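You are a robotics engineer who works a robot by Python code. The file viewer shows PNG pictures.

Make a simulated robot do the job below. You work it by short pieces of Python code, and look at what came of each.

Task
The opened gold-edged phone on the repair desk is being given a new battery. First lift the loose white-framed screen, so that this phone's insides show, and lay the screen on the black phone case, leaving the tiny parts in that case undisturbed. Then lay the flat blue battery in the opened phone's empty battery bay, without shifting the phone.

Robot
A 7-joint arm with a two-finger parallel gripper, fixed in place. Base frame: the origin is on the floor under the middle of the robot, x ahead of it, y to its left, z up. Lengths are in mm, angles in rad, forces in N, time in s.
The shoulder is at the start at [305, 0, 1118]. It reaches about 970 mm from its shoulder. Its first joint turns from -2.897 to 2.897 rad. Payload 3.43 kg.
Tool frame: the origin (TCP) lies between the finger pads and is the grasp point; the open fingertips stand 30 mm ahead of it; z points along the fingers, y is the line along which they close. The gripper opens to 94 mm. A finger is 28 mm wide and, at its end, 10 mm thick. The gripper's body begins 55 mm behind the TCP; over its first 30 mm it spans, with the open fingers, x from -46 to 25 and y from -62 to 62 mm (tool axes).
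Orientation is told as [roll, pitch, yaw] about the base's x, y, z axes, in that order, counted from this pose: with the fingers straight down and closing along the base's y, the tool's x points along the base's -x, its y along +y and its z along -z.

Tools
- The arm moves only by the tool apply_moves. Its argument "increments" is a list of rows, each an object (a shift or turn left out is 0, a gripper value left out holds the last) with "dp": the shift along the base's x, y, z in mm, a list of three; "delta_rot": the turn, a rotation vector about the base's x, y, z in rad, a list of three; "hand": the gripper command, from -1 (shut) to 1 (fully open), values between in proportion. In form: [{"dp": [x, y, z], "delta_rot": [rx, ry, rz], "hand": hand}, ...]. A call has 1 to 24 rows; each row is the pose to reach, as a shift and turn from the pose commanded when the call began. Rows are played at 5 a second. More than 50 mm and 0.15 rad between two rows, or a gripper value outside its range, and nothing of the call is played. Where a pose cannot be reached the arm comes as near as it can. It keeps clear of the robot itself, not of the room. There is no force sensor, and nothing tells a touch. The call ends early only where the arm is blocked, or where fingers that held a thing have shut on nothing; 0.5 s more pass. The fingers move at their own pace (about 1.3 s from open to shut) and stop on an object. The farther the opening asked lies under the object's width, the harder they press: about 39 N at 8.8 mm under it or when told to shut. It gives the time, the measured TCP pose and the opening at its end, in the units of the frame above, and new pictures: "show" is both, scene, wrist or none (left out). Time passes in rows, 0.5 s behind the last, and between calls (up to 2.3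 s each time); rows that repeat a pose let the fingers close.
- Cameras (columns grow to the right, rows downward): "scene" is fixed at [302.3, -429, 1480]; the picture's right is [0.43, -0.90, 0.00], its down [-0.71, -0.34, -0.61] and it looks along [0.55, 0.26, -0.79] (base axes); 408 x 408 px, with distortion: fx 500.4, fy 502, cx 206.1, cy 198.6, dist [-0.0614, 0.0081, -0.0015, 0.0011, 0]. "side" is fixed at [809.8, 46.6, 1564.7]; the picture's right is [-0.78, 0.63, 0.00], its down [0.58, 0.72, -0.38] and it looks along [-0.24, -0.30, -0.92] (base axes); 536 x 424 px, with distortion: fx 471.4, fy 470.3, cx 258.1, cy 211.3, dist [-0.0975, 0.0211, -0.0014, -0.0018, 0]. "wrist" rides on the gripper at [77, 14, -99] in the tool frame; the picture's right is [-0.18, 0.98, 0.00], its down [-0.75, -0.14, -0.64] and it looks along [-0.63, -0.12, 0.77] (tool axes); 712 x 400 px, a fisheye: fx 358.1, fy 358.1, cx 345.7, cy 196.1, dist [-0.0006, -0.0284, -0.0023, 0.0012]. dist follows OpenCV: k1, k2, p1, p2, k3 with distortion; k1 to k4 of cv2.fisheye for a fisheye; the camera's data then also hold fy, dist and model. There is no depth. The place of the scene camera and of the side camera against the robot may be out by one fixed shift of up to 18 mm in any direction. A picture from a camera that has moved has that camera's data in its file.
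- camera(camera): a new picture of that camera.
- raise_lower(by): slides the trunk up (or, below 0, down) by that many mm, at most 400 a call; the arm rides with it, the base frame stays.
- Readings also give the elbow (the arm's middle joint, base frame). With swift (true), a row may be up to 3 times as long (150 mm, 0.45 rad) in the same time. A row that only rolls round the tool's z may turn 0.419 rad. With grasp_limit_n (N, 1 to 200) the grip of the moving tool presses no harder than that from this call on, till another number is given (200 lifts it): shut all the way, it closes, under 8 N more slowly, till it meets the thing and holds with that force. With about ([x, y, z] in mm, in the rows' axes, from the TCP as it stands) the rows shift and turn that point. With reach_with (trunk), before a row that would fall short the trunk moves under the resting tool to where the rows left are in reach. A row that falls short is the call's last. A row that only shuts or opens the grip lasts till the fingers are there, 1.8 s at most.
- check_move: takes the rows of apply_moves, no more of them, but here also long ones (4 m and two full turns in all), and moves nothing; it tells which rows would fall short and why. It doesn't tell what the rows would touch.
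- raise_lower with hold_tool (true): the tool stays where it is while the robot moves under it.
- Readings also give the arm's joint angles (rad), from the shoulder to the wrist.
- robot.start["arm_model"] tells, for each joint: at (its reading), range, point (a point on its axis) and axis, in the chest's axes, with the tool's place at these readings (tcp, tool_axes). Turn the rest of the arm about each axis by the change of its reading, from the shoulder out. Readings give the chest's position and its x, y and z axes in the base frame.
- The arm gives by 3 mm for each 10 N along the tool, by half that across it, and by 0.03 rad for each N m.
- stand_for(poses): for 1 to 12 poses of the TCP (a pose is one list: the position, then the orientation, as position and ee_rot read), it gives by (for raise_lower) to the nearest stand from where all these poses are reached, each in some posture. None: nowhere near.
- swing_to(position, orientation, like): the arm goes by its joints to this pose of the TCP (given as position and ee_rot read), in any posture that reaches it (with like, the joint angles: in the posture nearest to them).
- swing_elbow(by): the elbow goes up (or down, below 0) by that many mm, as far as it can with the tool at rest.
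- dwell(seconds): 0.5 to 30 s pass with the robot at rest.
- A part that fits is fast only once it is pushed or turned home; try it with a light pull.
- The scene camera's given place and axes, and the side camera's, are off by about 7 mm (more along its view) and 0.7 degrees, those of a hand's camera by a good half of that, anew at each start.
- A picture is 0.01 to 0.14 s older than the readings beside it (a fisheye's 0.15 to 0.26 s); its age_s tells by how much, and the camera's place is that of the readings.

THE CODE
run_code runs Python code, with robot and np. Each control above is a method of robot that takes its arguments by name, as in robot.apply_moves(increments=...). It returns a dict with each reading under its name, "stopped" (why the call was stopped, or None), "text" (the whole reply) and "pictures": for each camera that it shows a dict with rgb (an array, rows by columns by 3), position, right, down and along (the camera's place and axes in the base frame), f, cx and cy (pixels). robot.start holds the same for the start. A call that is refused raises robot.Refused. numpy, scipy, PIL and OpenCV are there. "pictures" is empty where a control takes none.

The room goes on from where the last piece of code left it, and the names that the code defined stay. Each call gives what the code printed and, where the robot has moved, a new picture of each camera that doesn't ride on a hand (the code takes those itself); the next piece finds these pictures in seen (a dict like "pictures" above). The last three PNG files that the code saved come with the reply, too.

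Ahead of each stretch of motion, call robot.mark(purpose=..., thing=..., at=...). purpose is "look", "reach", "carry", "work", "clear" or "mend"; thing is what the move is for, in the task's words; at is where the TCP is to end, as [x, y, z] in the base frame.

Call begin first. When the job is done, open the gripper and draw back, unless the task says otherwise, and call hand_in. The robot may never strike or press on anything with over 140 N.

Request:
begin()

```text
The code runs in /workdir/runs/start0.
clock: 0.0
position: [606.2, -342.6, 1016.3]
ee_rot: [0.0, 0.001, -0.001]
gripper_width: 93.9
joint angles: [-0.082, 1.677, 1.361, 2.051, 1.384, 1.709, 1.148]
elbow: [705.6, -5.8, 1169.6]
trunk travel left (down, up): [-233.0, 257.0]
chest position: [313.6, -0.5, 1116.6]
chest axes: [[1.0, -0.0002, -0.0078], [0.0002, 1.0, 0.0002], [0.0078, -0.0002, 1.0]]
at 0 s; pictures: scene, side
```

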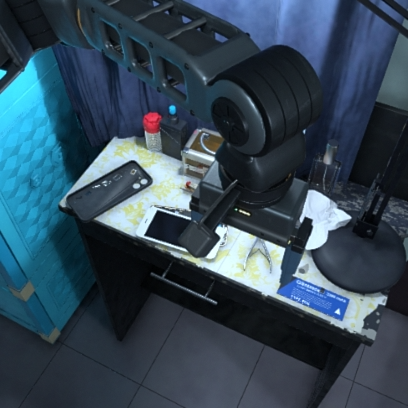

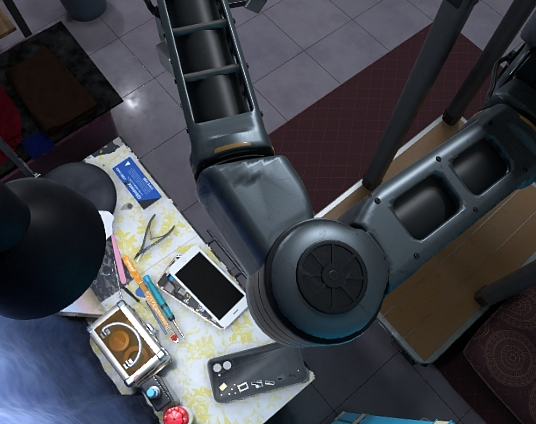

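```python
from PIL import Image
import cv2, json
s=robot.start
print({k:(v if k not in('pictures',) else None) for k,v in s.items()})
P={}
for c in ['scene','side','wrist']:
    r=robot.camera(camera=c)
    p=r['pictures'][c]; P[c]=p
    print(c,{k:v for k,v in p.items() if k!='rgb'})
def save(p,name,box=None,sc=3):
    im=Image.fromarray(np.asarray(p['rgb'] if isinstance(p,dict) else p).astype('uint8'))
    if box: im=im.crop(box)
    im=im.resize((int(im.width*sc),int(im.height*sc)),Image.BICUBIC)
    im.save(name)
save(P['scene'],'a.png',(40,100,408,360),4)
save(P['side'],'b.png',(60,130,340,424),4)
save(P['wrist'],'c.png',None,2)
```

```text
{'stopped': None, 'text': 'clock: 0.0\nposition: [606.2, -342.6, 1016.3]\nee_rot: [0.0, 0.001, -0.001]\ngripper_width: 93.9\njoint angles: [-0.082, 1.677, 1.361, 2.051, 1.384, 1.709, 1.148]\nelbow: [705.6, -5.8, 1169.6]\ntrunk travel left (down, up): [-233.0, 257.0]\nchest position: [313.6, -0.5, 1116.6]\nchest axes: [[1.0, -0.0002, -0.0078], [0.0002, 1.0, 0.0002], [0.0078, -0.0002, 1.0]]', 'clock': 0.0, 'position': [606.2, -342.6, 1016.3], 'ee_rot': [0.0, 0.001, -0.001], 'gripper_width': 93.9, 'joint angles': [-0.082, 1.677, 1.361, 2.051, 1.384, 1.709, 1.148], 'elbow': [705.6, -5.8, 1169.6], 'trunk travel left (down, up)': [-233.0, 257.0], 'chest position': [313.6, -0.5, 1116.6], 'chest axes': [[1.0, -0.0002, -0.0078], [0.0002, 1.0, 0.0002], [0.0078, -0.0002, 1.0]], 'pictures': None, 'arm_model': {'at': [-0.08168, 1.67779, 1.36136, 2.05146, 1.38422, 1.70833, 1.14912], 'range': [[-2.86234, 2.86234], [-1.46608, 2.16421], [-2.56563, 2.56563], [0.03491, 2.56563], [-2.86234, 2.86234], [-2.00713, 2.00713], [-3.00197, 3.00197]], 'point': [[-9.5, 0.2, 101.2], [-8.8, 0.2, 1.2], [110.9, 10.0, 15.0], [392.2, -5.2, 55.4], [380.9, -123.3, 78.1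], [281.8, -342.8, 109.9], [282.9, -342.8, 39.9]], 'axis': [[0.0078, -0.0002, -1.0], [0.0817, -0.9967, 0.0008], [0.9901, 0.0812, 0.1145], [0.1286, -0.1989, -0.9715], [-0.408, -0.9036, 0.131], [0.9121, -0.4098, 0.0136], [0.0149, 0.0, -0.9999]], 'slides': [False, False, False, False, False, False, False], 'tcp': [284.9, -342.8, -95.1], 'tool_axes': [[-0.9999, 0.0007, -0.0149], [0.0007, 1.0, 0.0], [0.0149, 0.0, -0.9999]]}}
scene {'position': array([ 302.3, -429. , 1480. ]), 'right': array([ 0.432 , -0.9019,  0.    ]), 'down': array([-0.7137, -0.3419, -0.6114]), 'along': array([ 0.5514,  0.2641, -0.7914]), 'f': 500.4, 'cx': 206.1, 'cy': 198.6, 'fy': 502.0, 'dist': array([-0.0614,  0.0081, -0.0015,  0.0011,  0.    ]), 'model': 'radial', 'age_s': 0.055}
side {'position': array([ 809.8,   46.6, 1564.7]), 'right': array([-0.7795,  0.6264,  0.    ]), 'down': array([ 0.5786,  0.7199, -0.3834]), 'along': array([-0.2401, -0.2988, -0.9236]), 'f': 471.4, 'cx': 258.1, 'cy': 211.3, 'fy': 470.3, 'dist': array([-0.0975,  0.0211, -0.0014, -0.0018,  0.    ]), 'model': 'radial', 'age_s': 0.072}
wrist {'position': array([ 529.5, -329.4, 1114.4]), 'right': array([ 1.842e-01,  9.828e-01, -3.000e-04]), 'down': array([ 0.7539, -0.1411,  0.6416]), 'along': array([ 0.6306, -0.1185, -0.767 ]), 'f': 358.1, 'cx': 345.7, 'cy': 196.1, 'fy': 358.1, 'dist': array([-0.0006, -0.0284, -0.0023,  0.0012]), 'model': 'fisheye', 'age_s': 0.235}
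at 0 s; pictures: a.png, b.png, c.png
```

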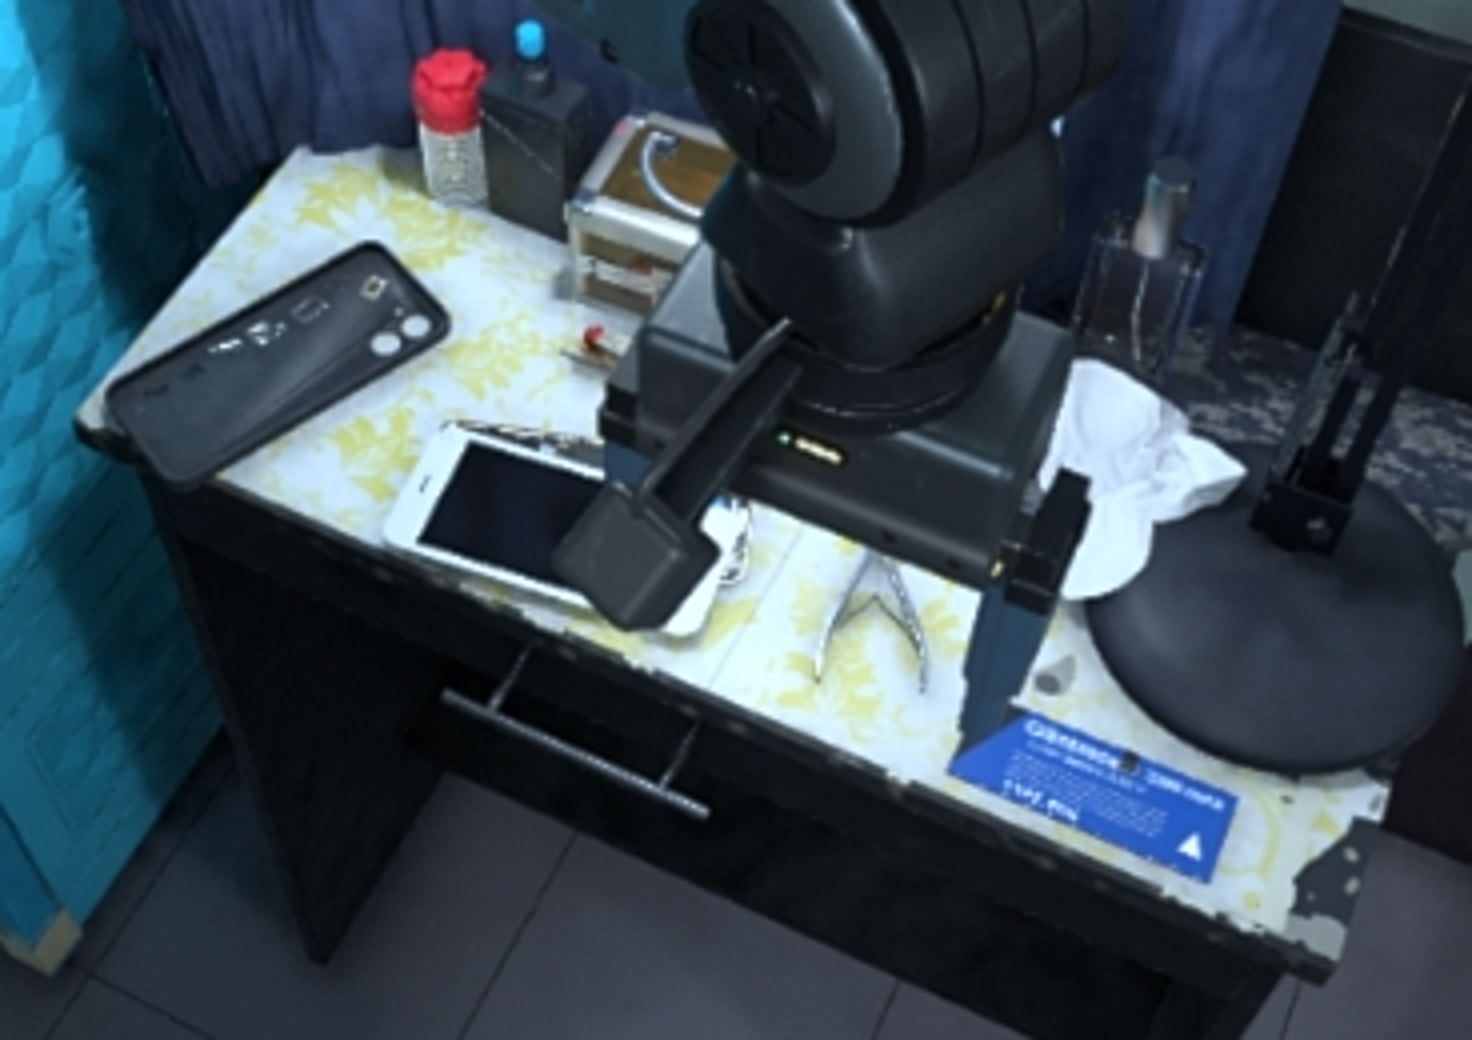

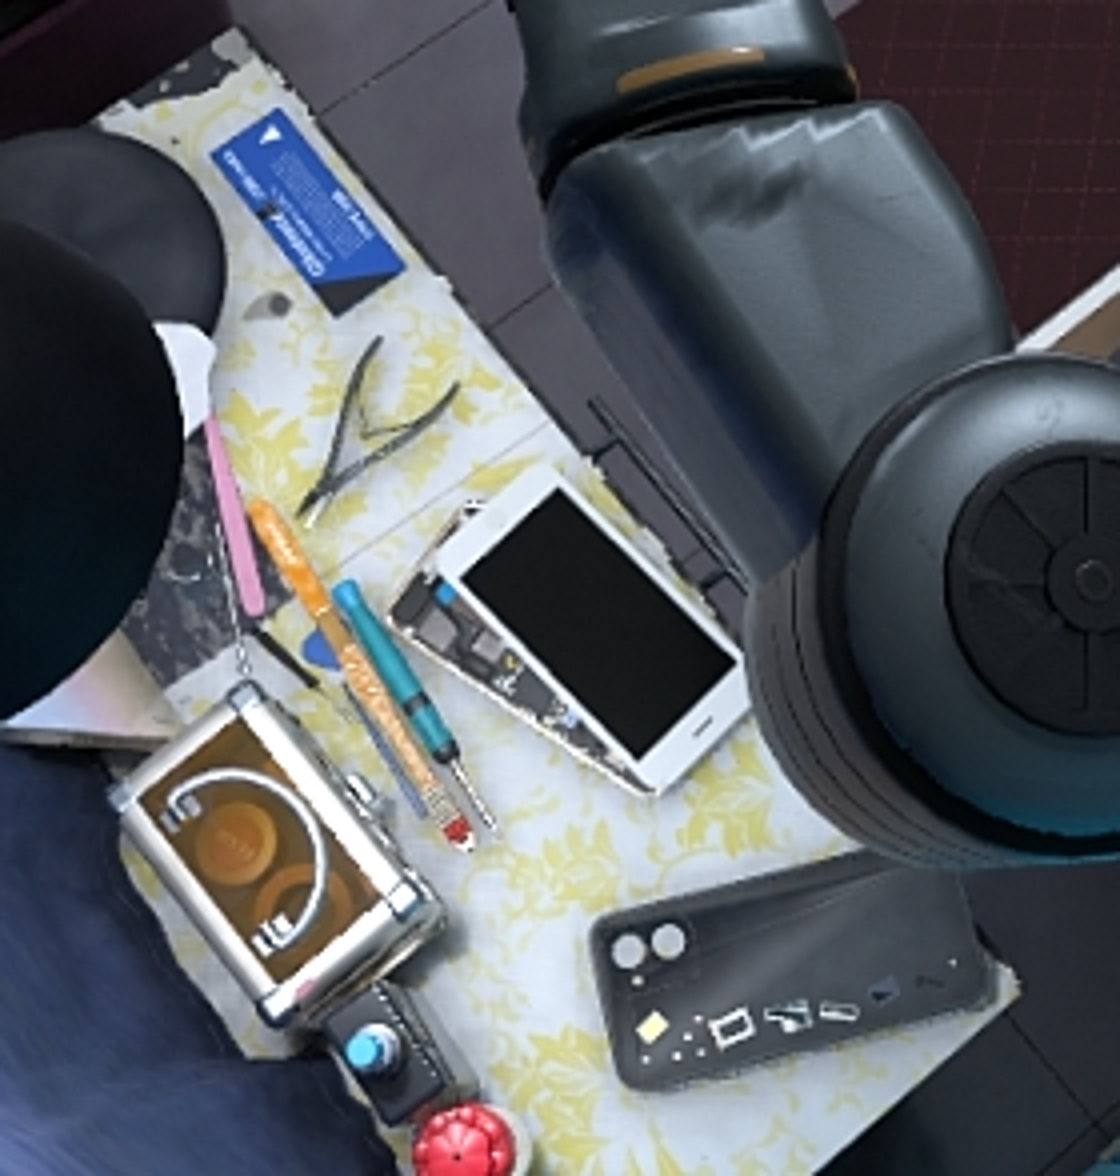

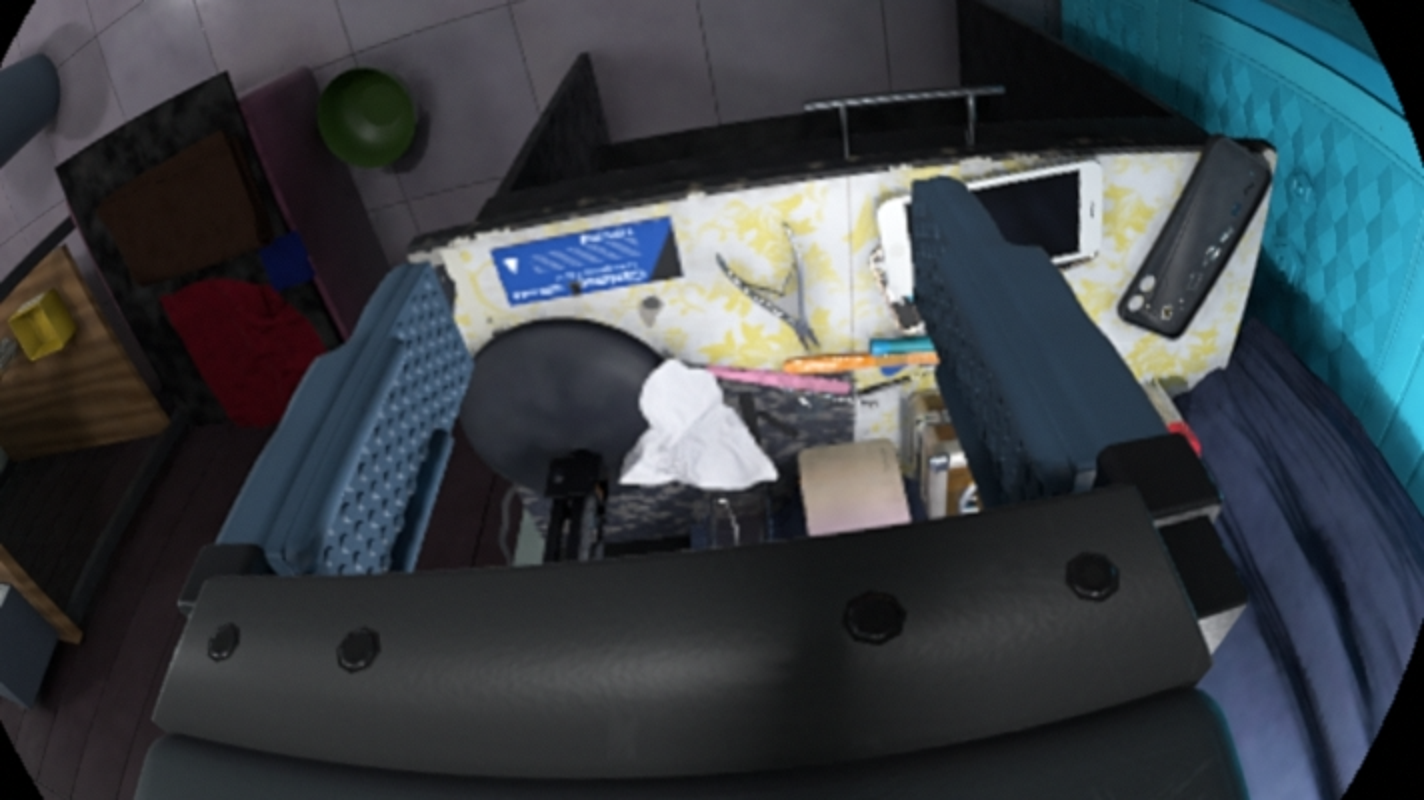

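```python
def Kof(p): return np.array([[p['f'],0,p['cx']],[0,p.get('fy',p['f']),p['cy']],[0,0,1.]])
def Rof(p):
    R=np.array([p['right'],p['down'],p['along']],float); u,_,v=np.linalg.svd(R); return u@v
def ray(p,uv):
    uv=np.array(uv,float).reshape(-1,1,2)
    if p['model']=='fisheye': n=cv2.fisheye.undistortPoints(uv,Kof(p),np.array(p['dist'],float))
    else: n=cv2.undistortPoints(uv,Kof(p),np.array(p['dist'],float))
    n=n.reshape(-1,2); d=np.c_[n,np.ones(len(n))]@Rof(p)
    d/=np.linalg.norm(d,axis=1)[:,None]
    return d if len(d)>1 else d[0]
def proj(p,X):
    X=np.array(X,float).reshape(-1,3); c=(X-p['position'])@Rof(p).T
    D=np.array(p['dist'],float)
    if p['model']=='fisheye':
        r=np.hypot(c[:,0],c[:,1]); th=np.arctan2(r,c[:,2]); td=th*(1+D[0]*th**2+D[1]*th**4+D[2]*th**6+D[3]*th**8)
        x=c[:,0]/np.maximum(r,1e-9)*td; y=c[:,1]/np.maximum(r,1e-9)*td
    else:
        a=c[:,0]/c[:,2]; b=c[:,1]/c[:,2]; r2=a*a+b*b; k=1+D[0]*r2+D[1]*r2**2+D[4]*r2**3
        x=a*k+2*D[2]*a*b+D[3]*(r2+2*a*a); y=b*k+D[2]*(r2+2*b*b)+2*D[3]*a*b
    o=np.c_[p['f']*x+p['cx'],p.get('fy',p['f'])*y+p['cy']]
    return o if len(o)>1 else o[0]
def onz(p,uv,z):
    d=np.atleast_2d(ray(p,uv)); o=np.array(p['position']); X=o+d*((z-o[2])/d[:,2])[:,None]
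    return X if len(X)>1 else X[0]
def tri(obs):
    A=np.zeros((3,3));b=np.zeros(3)
    for p,uv in obs:
        d=ray(p,uv);M=np.eye(3)-np.outer(d,d);A+=M;b+=M@p['position']
    X=np.linalg.solve(A,b)
    return X.round(1),[(proj(p,X)-uv).round(1) for p,uv in obs]
from PIL import ImageDraw
def zoom(p,box,sc,name,pts=None,gain=1,grid=10,gam=1):
    a=np.asarray(p['rgb']).astype(float); a=np.clip(255*(a/255)**gam*gain,0,255).astype('uint8')
    im=Image.fromarray(a).crop(box); im=im.resize((im.width*sc,im.height*sc),Image.BICUBIC)
    d=ImageDraw.Draw(im)
    for x in range((box[0]//grid+1)*grid,box[2],grid):
        X=(x-box[0]+.5)*sc; d.line([X,0,X,8],fill=(255,0,0)); d.text((X-8,9),str(x),fill=(255,0,0))
    for y in range((box[1]//grid+1)*grid,box[3],grid):
        Y=(y-box[1]+.5)*sc; d.line([0,Y,8,Y],fill=(255,0,0)); d.text((10,Y-5),str(y),fill=(255,0,0))
    if pts is not None:
        for u,v in np.atleast_2d(pts):
            X=(u-box[0]+.5)*sc;Y=(v-box[1]+.5)*sc; d.ellipse([X-2,Y-2,X+2,Y+2],outline=(255,0,0))
    im.save(name)
zoom(P['side'],(145,235,260,340),10,'a.png')
zoom(P['scene'],(125,190,240,270),10,'b.png')
zoom(P['wrist'],(420,55,650,185),6,'c.png')
```

```text
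at 0 s; pictures: a.png, b.png, c.png
```

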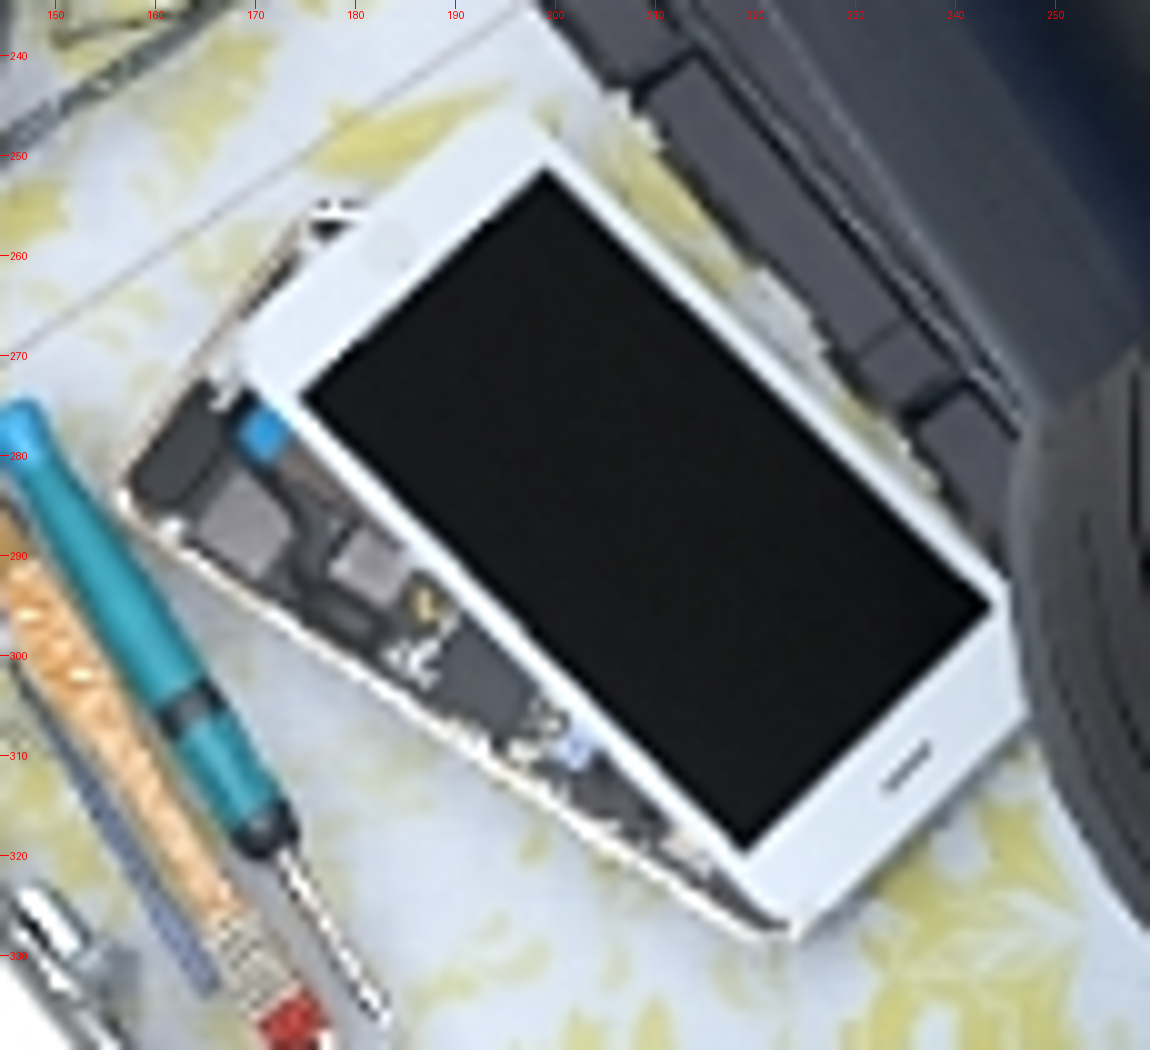

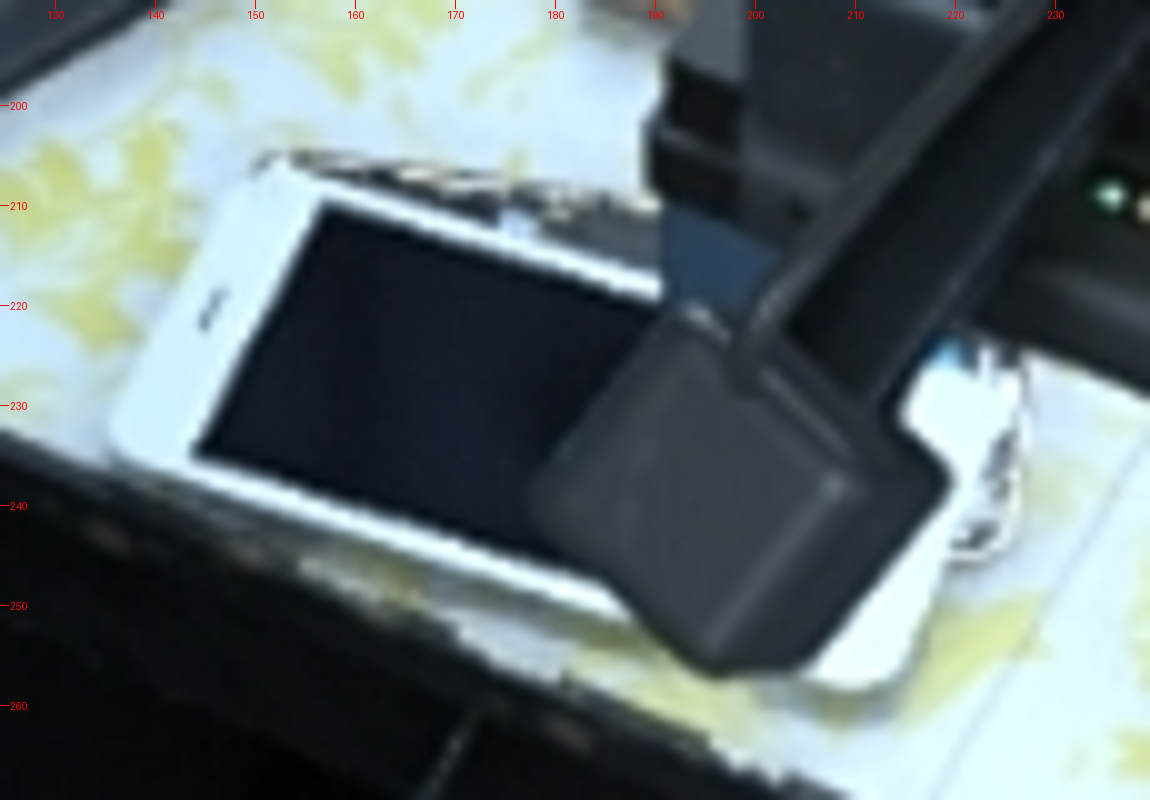

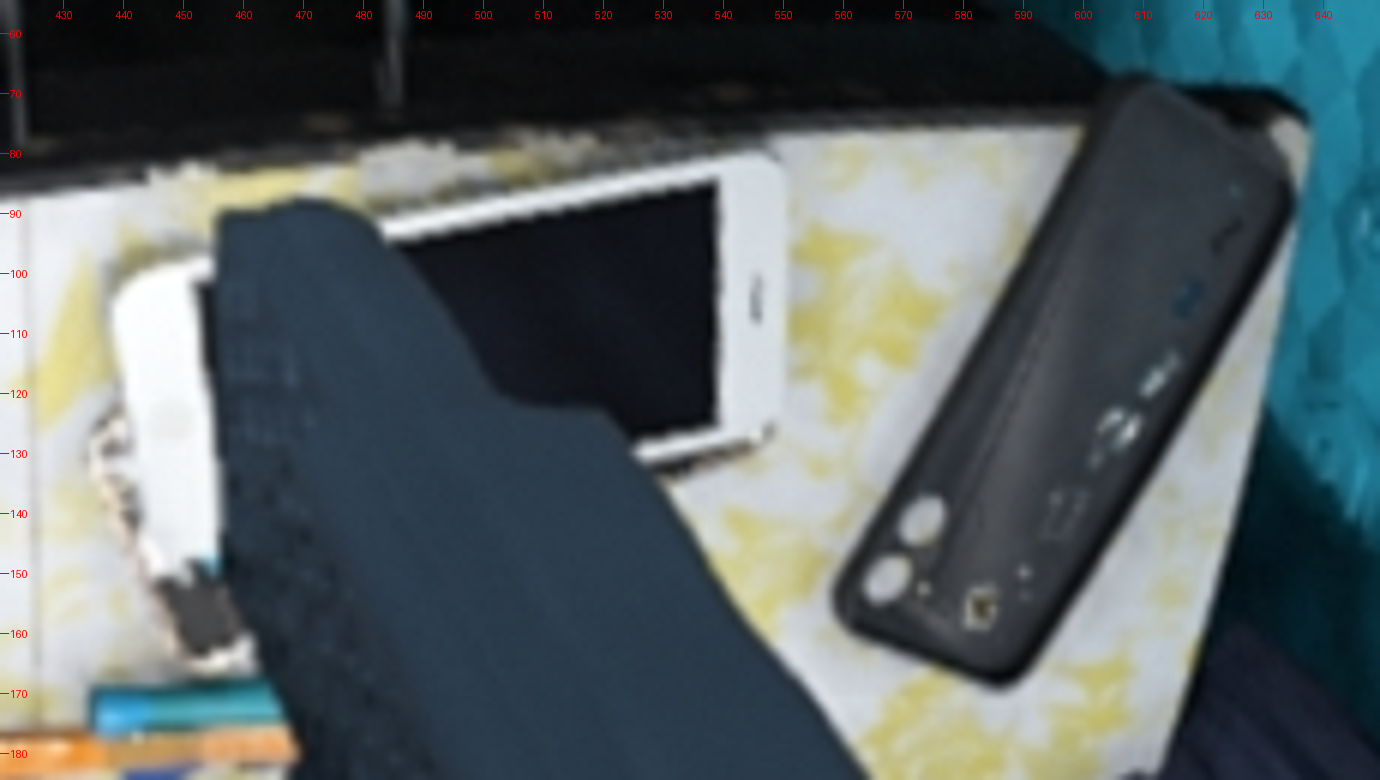

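```python
zoom(P['side'],(95,135,195,270),8,'a.png')
zoom(P['scene'],(230,225,390,350),8,'b.png')
zoom(P['wrist'],(225,85,435,195),7,'c.png')
```

```text
at 0 s; pictures: a.png, b.png, c.png
```

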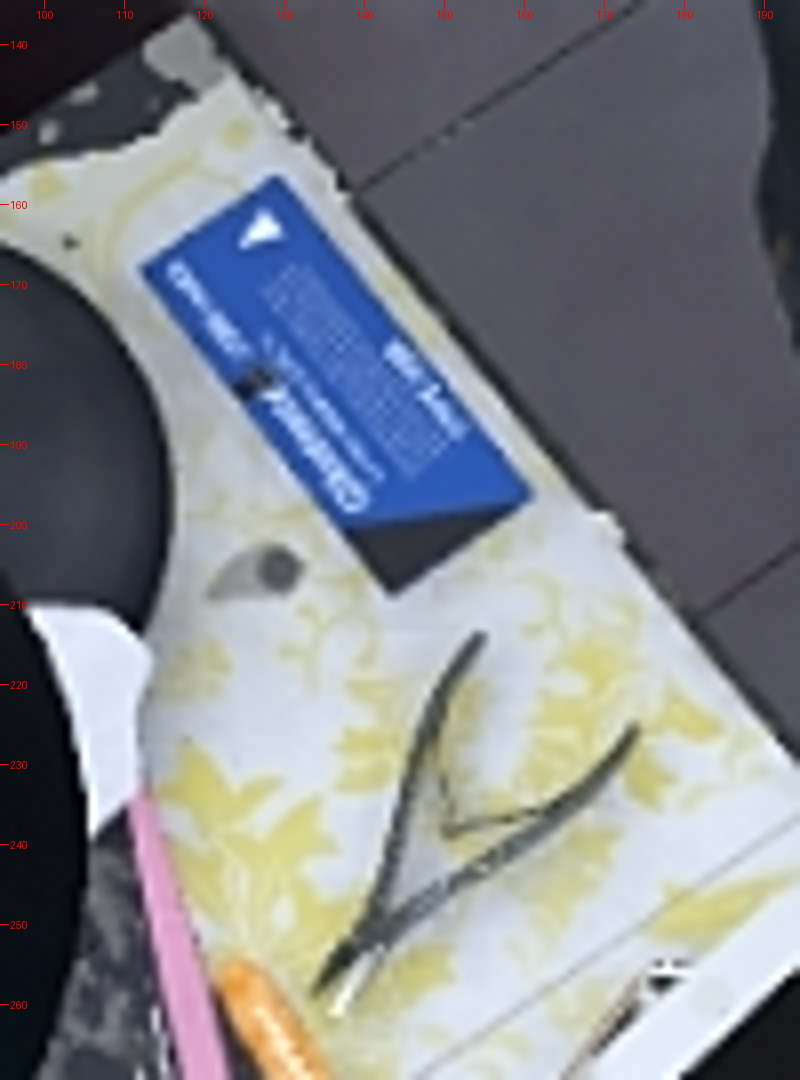

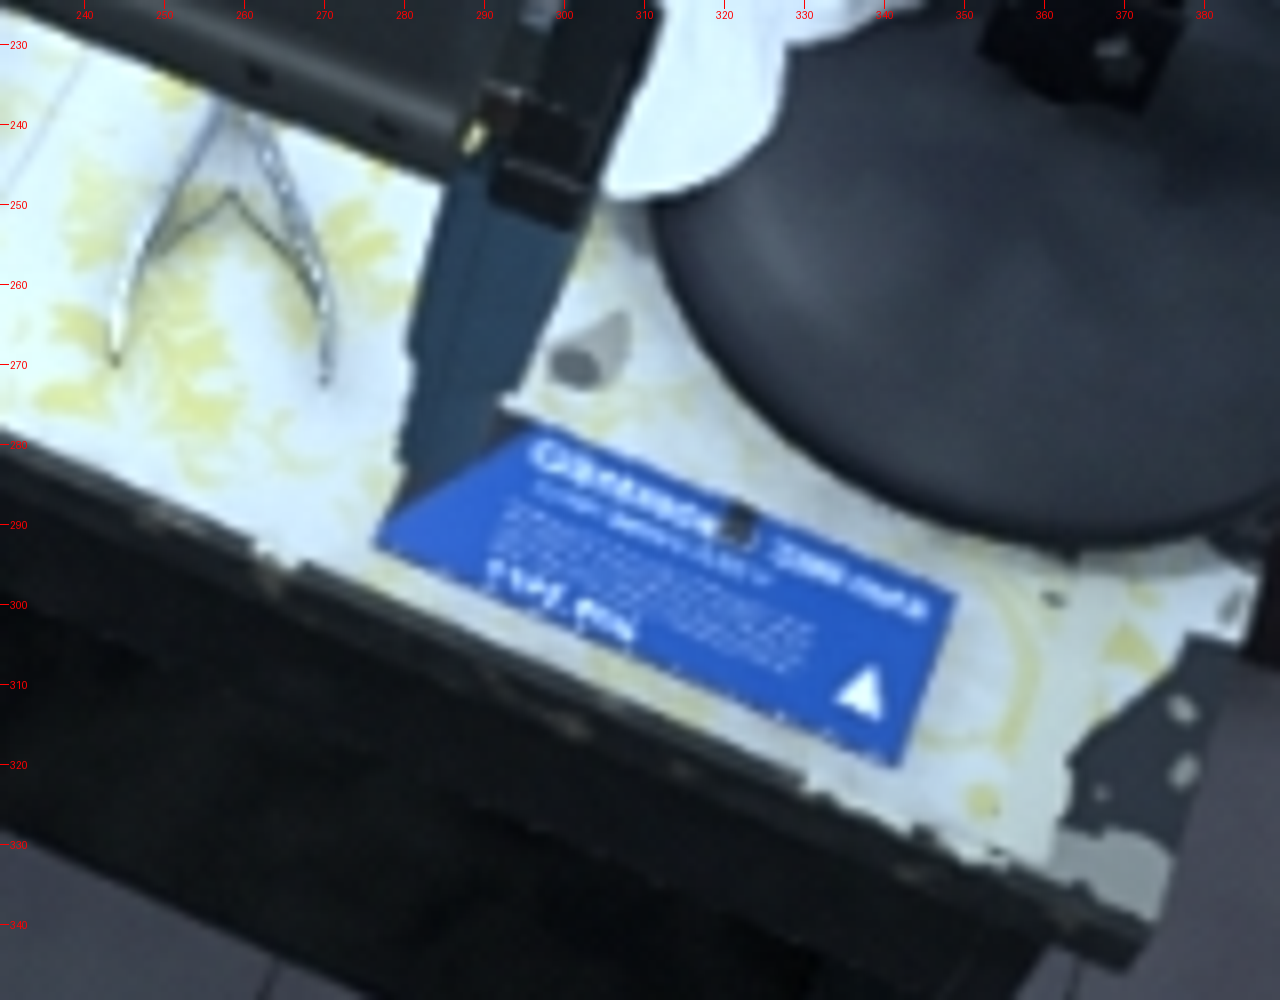

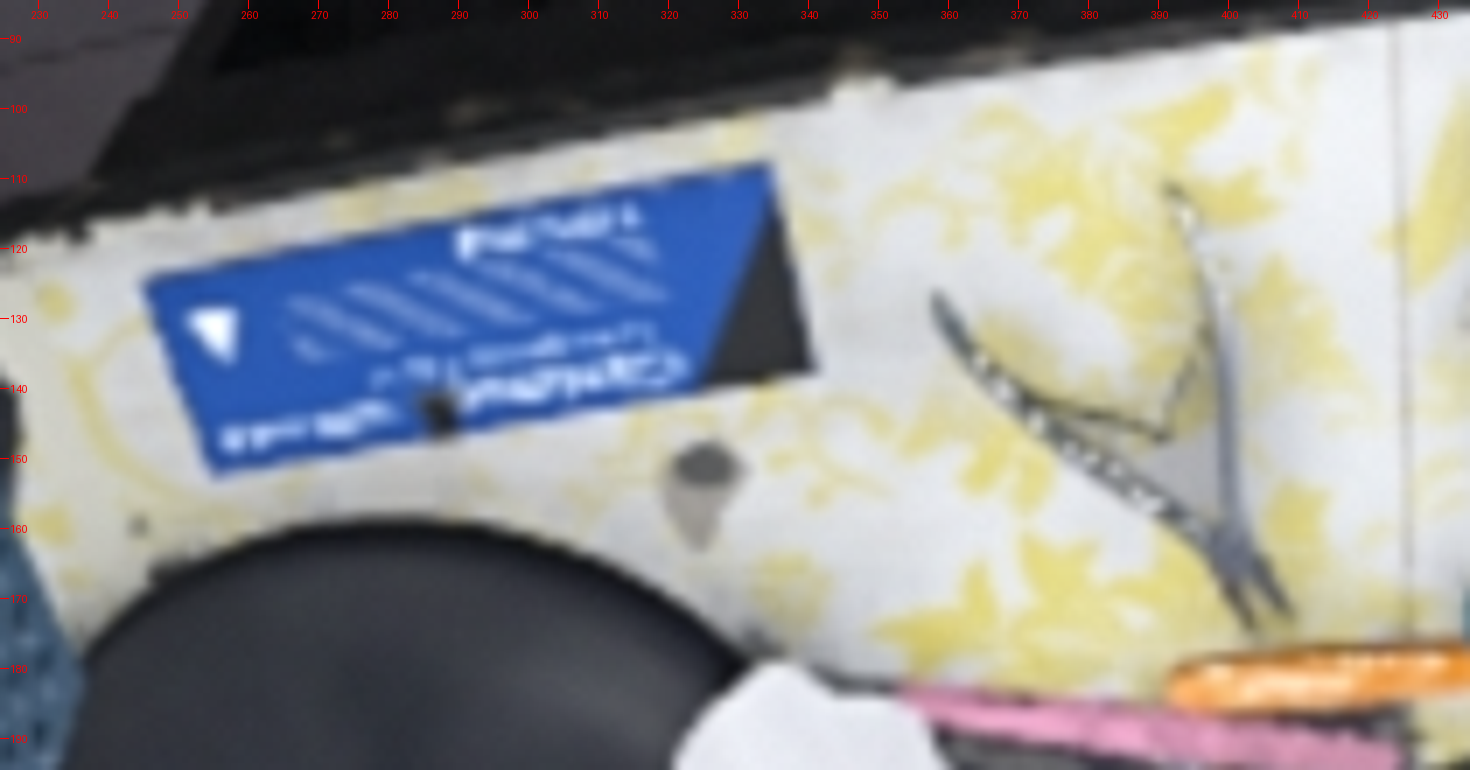

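```python
zoom(P['side'],(195,325,325,415),10,'a.png',gam=.7)
zoom(P['scene'],(50,145,165,235),10,'b.png',gam=.7)
```

```text
at 0 s; pictures: a.png, b.png
```

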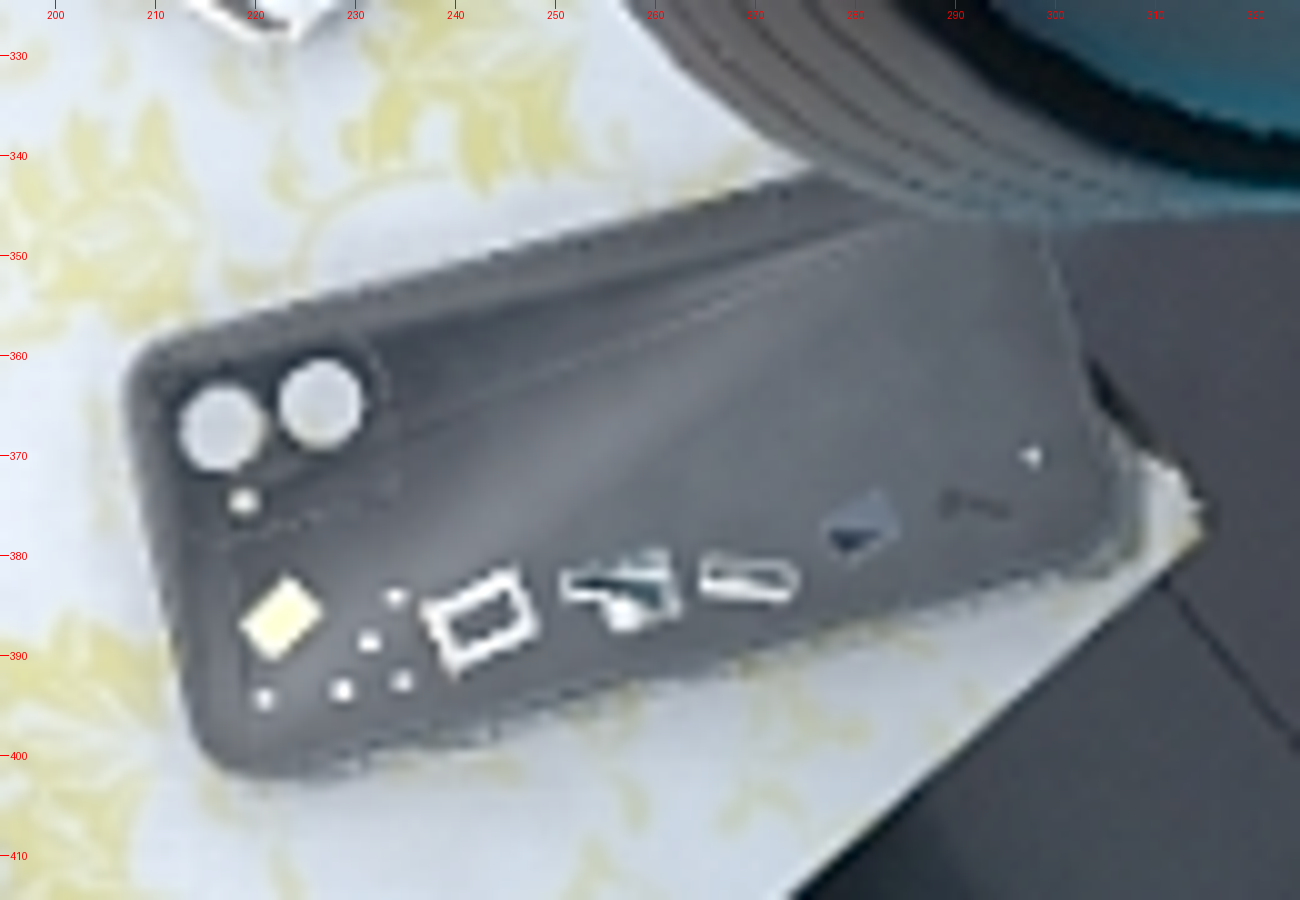

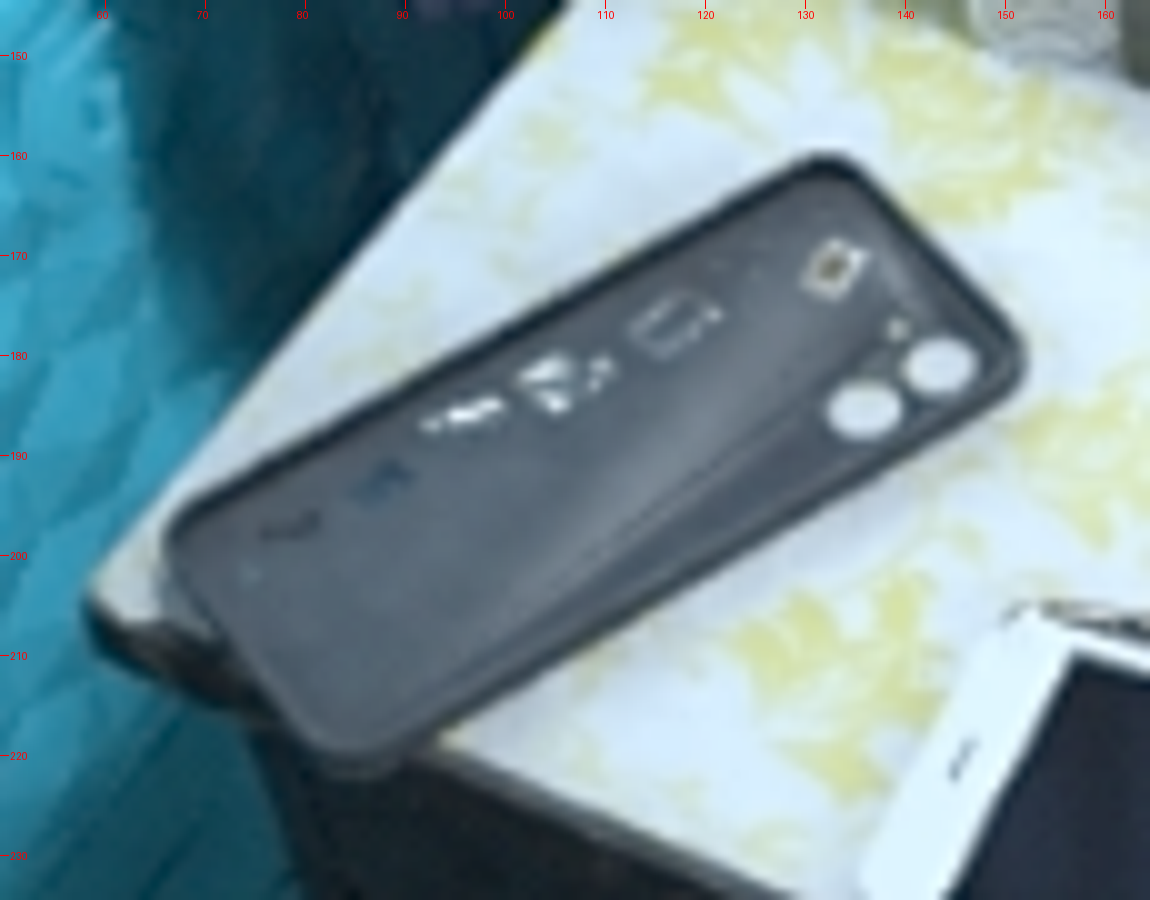

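```python
O={
'A':dict(side=(199.1,251.2),w0=(451.8,101.2)),
'C':dict(side=(219.1,319.8),scene=(157.0,209.6),w0=(539.7,125.5)),
'D':dict(side=(243.8,295.0),scene=(143.5,235.1),w0=(539.3,84.0)),
'spk':dict(side=(235.2,311.3),scene=(145.8,220.4),w0=(545.7,104.5)),
'H1':dict(side=(216.6,367.3),scene=(143.4,181.0),w0=(567.2,151.0)),
'H2':dict(side=(226.6,364.8),scene=(135.9,185.4),w0=(573.2,141.2)),
'H3':dict(side=(218.9,374.5),scene=(139.3,177.4),w0=(573.5,152.7)),
'gold':dict(side=(222.7,386.3),scene=(132.8,171.3),w0=(583,155.5)),
'b1':dict(side=(129.1,156.3),scene=(341.8,320.5),w0=(244.6,124.6)),
'b2':dict(side=(111.9,168.0),scene=(349.3,299),w0=(255.1,153.1)),
'b3':dict(side=(143.5,209.1),w0=(341.2,137.8)),
'b4':dict(side=(161.4,196.3),scene=(276.3,292.4),w0=(334.8,107.4)),
'tri':dict(side=(127,163.1),scene=(337.4,311.5),w0=(255.4,131.6)),
'gray':dict(side=(129.4,205.5),scene=(301.4,270.4),w0=(324.9,150.8)),
'dot':dict(side=(103.3,164.8),scene=(361.1,299.3),w0=(244.4,159.6)),
'p1':dict(side=(154.6,213.8),scene=(270.1,272.5),w0=(358.2,126.2)),
'p2':dict(side=(174,225.4),scene=(243.9,270),w0=(391.6,110.9)),
'apex':dict(side=(150.6,238.4),scene=(258.5,248.5),w0=(391.2,146.9)),
}
V=dict(side=P['side'],scene=P['scene'],w0=P['wrist'])
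for k,o in O.items(): print(k,*tri([(V[c],uv) for c,uv in o.items()]))
from scipy.optimize import least_squares
from scipy.spatial.transform import Rotation as Rot
def adj(p,t,r,world=False):
    q=dict(p); R=Rof(p)
    q['position']=np.array(p['position'])+(t if world else R.T@t)
    R2=(R.T@Rot.from_rotvec(r).as_matrix()).T
    q['right'],q['down'],q['along']=R2
    return q
def applycal(name,p,x):
    if name.startswith('w'): return adj(p,x[0:3],x[3:6])
    if name.startswith('side'): return adj(p,x[6:9]+x[18:21],x[9:12],True)
    return adj(p,x[12:15]+x[18:21],x[15:18],True)
def BA(O,V,extra=None,sig=0.5):
    ks=list(O); X0=np.array([tri([(V[c],uv) for c,uv in O[k].items()])[0] for k in ks])
    pri=np.r_[[2.5]*3,[.0045]*3,[5]*3,[.008]*3,[5]*3,[.008]*3,[8]*3]
    def f(x):
        Vc={c:applycal(c,V[c],x) for c in V}; X=x[21:].reshape(-1,3); r=[x[:21]/pri]
        for c in V:
            idx=[i for i,k in enumerate(ks) if c in O[k]]
            if idx: r.append(((np.atleast_2d(proj(Vc[c],X[idx]))-np.array([O[ks[i]][c] for i in idx]))/sig).ravel())
        if extra: r.append(extra(x,dict(zip(ks,X))))
        return np.concatenate(r)
    s=least_squares(f,np.r_[np.zeros(21),X0.ravel()],loss='soft_l1',x_scale='jac')
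    cov=np.linalg.inv(s.jac.T@s.jac); sd=np.sqrt(np.diag(cov))
    return s.x[:21],dict(zip(ks,s.x[21:].reshape(-1,3))),sd,s
cal,X,sd,s=BA(O,V)
np.set_printoptions(suppress=True,precision=3,linewidth=150)
print(cal,s.cost)
for i,k in enumerate(X): print(k,X[k].round(1),sd[21+3*i:24+3*i].round(1))
```

```text
A [ 727.9 -233.4  719.5] [array([-0.4, -0.1]), array([ 0.4, -0.5])]
C [ 774.3 -105.1  719.7] [array([1.1, 0.3]), array([ 2.6, -1.9]), array([ 0.7, -2.9])]
D [ 712.  -112.1  720.6] [array([1.5, 0.4]), array([ 2.9, -1.5]), array([ 0.7, -2.4])]
spk [742.7 -99.  720. ] [array([1.2, 0.4]), array([ 2.7, -1.6]), array([ 0.7, -2.7])]
H1 [828.2 -43.7 713.2] [array([0.6, 0.2]), array([ 2.5, -1.6]), array([ 1.2, -3. ])]
H2 [811.8 -35.9 713.3] [array([0.8, 0.2]), array([ 2.5, -1.6]), array([ 1. , -2.8])]
H3 [832.4 -31.5 714. ] [array([0.6, 0.2]), array([ 2.3, -1.7]), array([ 0.9, -2.9])]
gold [839.3 -11.9 715.4] [array([0.5, 0.1]), array([ 2.1, -1.7]), array([ 0.9, -2.8])]
b1 [ 714.2 -491.2  711.7] [array([ 2.5, -0.5]), array([ 6.2, -2.3]), array([ 4.5, -3. ])]
b2 [ 757.5 -490.8  712.7] [array([ 2.1, -0.7]), array([ 5.7, -2.7]), array([ 4.3, -3.7])]
b3 [ 762.1 -377.6  709.7] [array([-1. , -0.5]), array([ 1.1, -1.1])]
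b4 [ 714.8 -373.5  710.9] [array([ 1.8, -0.1]), array([ 4.9, -1.7]), array([ 3.5, -2.9])]
tri [ 726.5 -479.8  712.7] [array([ 2.5, -0.5]), array([ 6.2, -2.4]), array([ 4.5, -3.3])]
gray [ 775.6 -398.5  709.3] [array([ 1.8, -0.4]), array([ 5.1, -1.9]), array([ 4. , -3.2])]
dot [ 766.9 -510.1  710.1] [array([ 2.3, -0.8]), array([ 6. , -2.4]), array([ 4.6, -3.2])]
p1 [ 746.5 -350.   711.1] [array([2.1, 0.1]), array([ 4.9, -1.7]), array([ 3.1, -2.7])]
p2 [ 731.2 -306.   711.3] [array([1.8, 0.2]), array([ 4.5, -1.9]), array([ 2.6, -3.1])]
apex [ 782.3 -312.3  713.3] [array([ 1.4, -0. ]), array([ 4.2, -2. ]), array([ 2.7, -3.4])]
[ 0.392 -0.429  0.349 -0.     0.002 -0.    -1.01  -0.769 -1.182 -0.001  0.006  0.012  1.135 -0.85   4.379  0.     0.004 -0.008  0.301 -4.76   7.542] 6.348824239469829
A [ 723.3 -235.1  729.2] [3.9 3.4 6.1]
C [ 772.6 -110.1  728.9] [4.4 4.2 6.1]
D [ 710.7 -117.   729.7] [3.9 4.1 6. ]
spk [ 741.3 -104.   729. ] [4.1 4.2 6.1]
H1 [826.7 -49.1 721.6] [5.  4.8 6.4]
H2 [810.5 -41.2 721.4] [4.9 4.8 6.4]
H3 [831.  -36.9 722.2] [5.1 4.9 6.5]
gold [838.  -17.3 723.2] [5.2 5.1 6.5]
b1 [ 711.6 -492.3  723.4] [4.1 4.1 6.9]
b2 [ 754.5 -492.1  724.7] [4.5 4.2 6.8]
b3 [ 755.4 -376.2  723.1] [4.4 3.4 6.5]
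b4 [ 712.2 -375.9  723.2] [4.  3.3 6.5]
tri [ 723.7 -481.1  724.6] [4.2 4.  6.8]
gray [ 772.2 -400.9  721.4] [4.5 3.5 6.6]
dot [ 763.6 -511.3  722. ] [4.7 4.4 6.9]
p1 [ 743.4 -352.7  723.2] [4.2 3.3 6.4]
p2 [ 728.6 -309.2  723.4] [4.  3.2 6.3]
apex [ 779.1 -315.7  725.1] [4.5 3.3 6.3]
at 0 s; pictures: none, as the robot has not moved
```

```python
Vc={c:applycal(c,V[c],cal) for c in V}
def ortho(p,z,xr,yr,sc,name=None,grid=20,gam=1,polys=()):
    # image: up = +x, left = +y
    xs=np.arange(xr[1],xr[0],-1/sc); ys=np.arange(yr[1],yr[0],-1/sc)
    YY,XX=np.meshgrid(ys,xs)
    uv=proj(p,np.c_[XX.ravel(),YY.ravel(),np.full(XX.size,z)]).astype('float32').reshape(*XX.shape,2)
    a=cv2.remap(np.asarray(p['rgb']).astype('uint8'),uv[...,0],uv[...,1],cv2.INTER_CUBIC)
    if name is None: return a
    a=(255*(a/255.)**gam).astype('uint8')
    im=Image.fromarray(a); d=ImageDraw.Draw(im)
    for x in range(int(np.ceil(xr[0]/grid))*grid,int(xr[1]),grid):
        Y=(xr[1]-x)*sc; d.line([0,Y,8,Y],fill=(255,0,0)); d.text((10,Y-5),str(x),fill=(255,0,0))
        for y in range(int(np.ceil(yr[0]/grid))*grid,int(yr[1]),grid):
            Xp=(yr[1]-y)*sc; d.line([Xp-2,Y,Xp+2,Y],fill=(255,0,0)); d.line([Xp,Y-2,Xp,Y+2],fill=(255,0,0))
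    for y in range(int(np.ceil(yr[0]/grid))*grid,int(yr[1]),grid):
        Xp=(yr[1]-y)*sc; d.line([Xp,0,Xp,8],fill=(255,0,0)); d.text((Xp-10,9),str(y),fill=(255,0,0))
    for pl in polys:
        q=[((yr[1]-a[1])*sc,(xr[1]-a[0])*sc) for a in pl]; d.line(q+q[:1],fill=(0,255,0))
    im.save(name)
ortho(Vc['side'],725,(660,980),(-560,80),2.3,'a.png',gam=.8)
ortho(Vc['scene'],725,(660,980),(-560,80),2.3,'b.png',gam=.8)
ortho(Vc['side'],729,(660,880),(-280,80),4,'c.png',gam=.8)
```

```text
at 0 s; pictures: a.png, b.png, c.png
```

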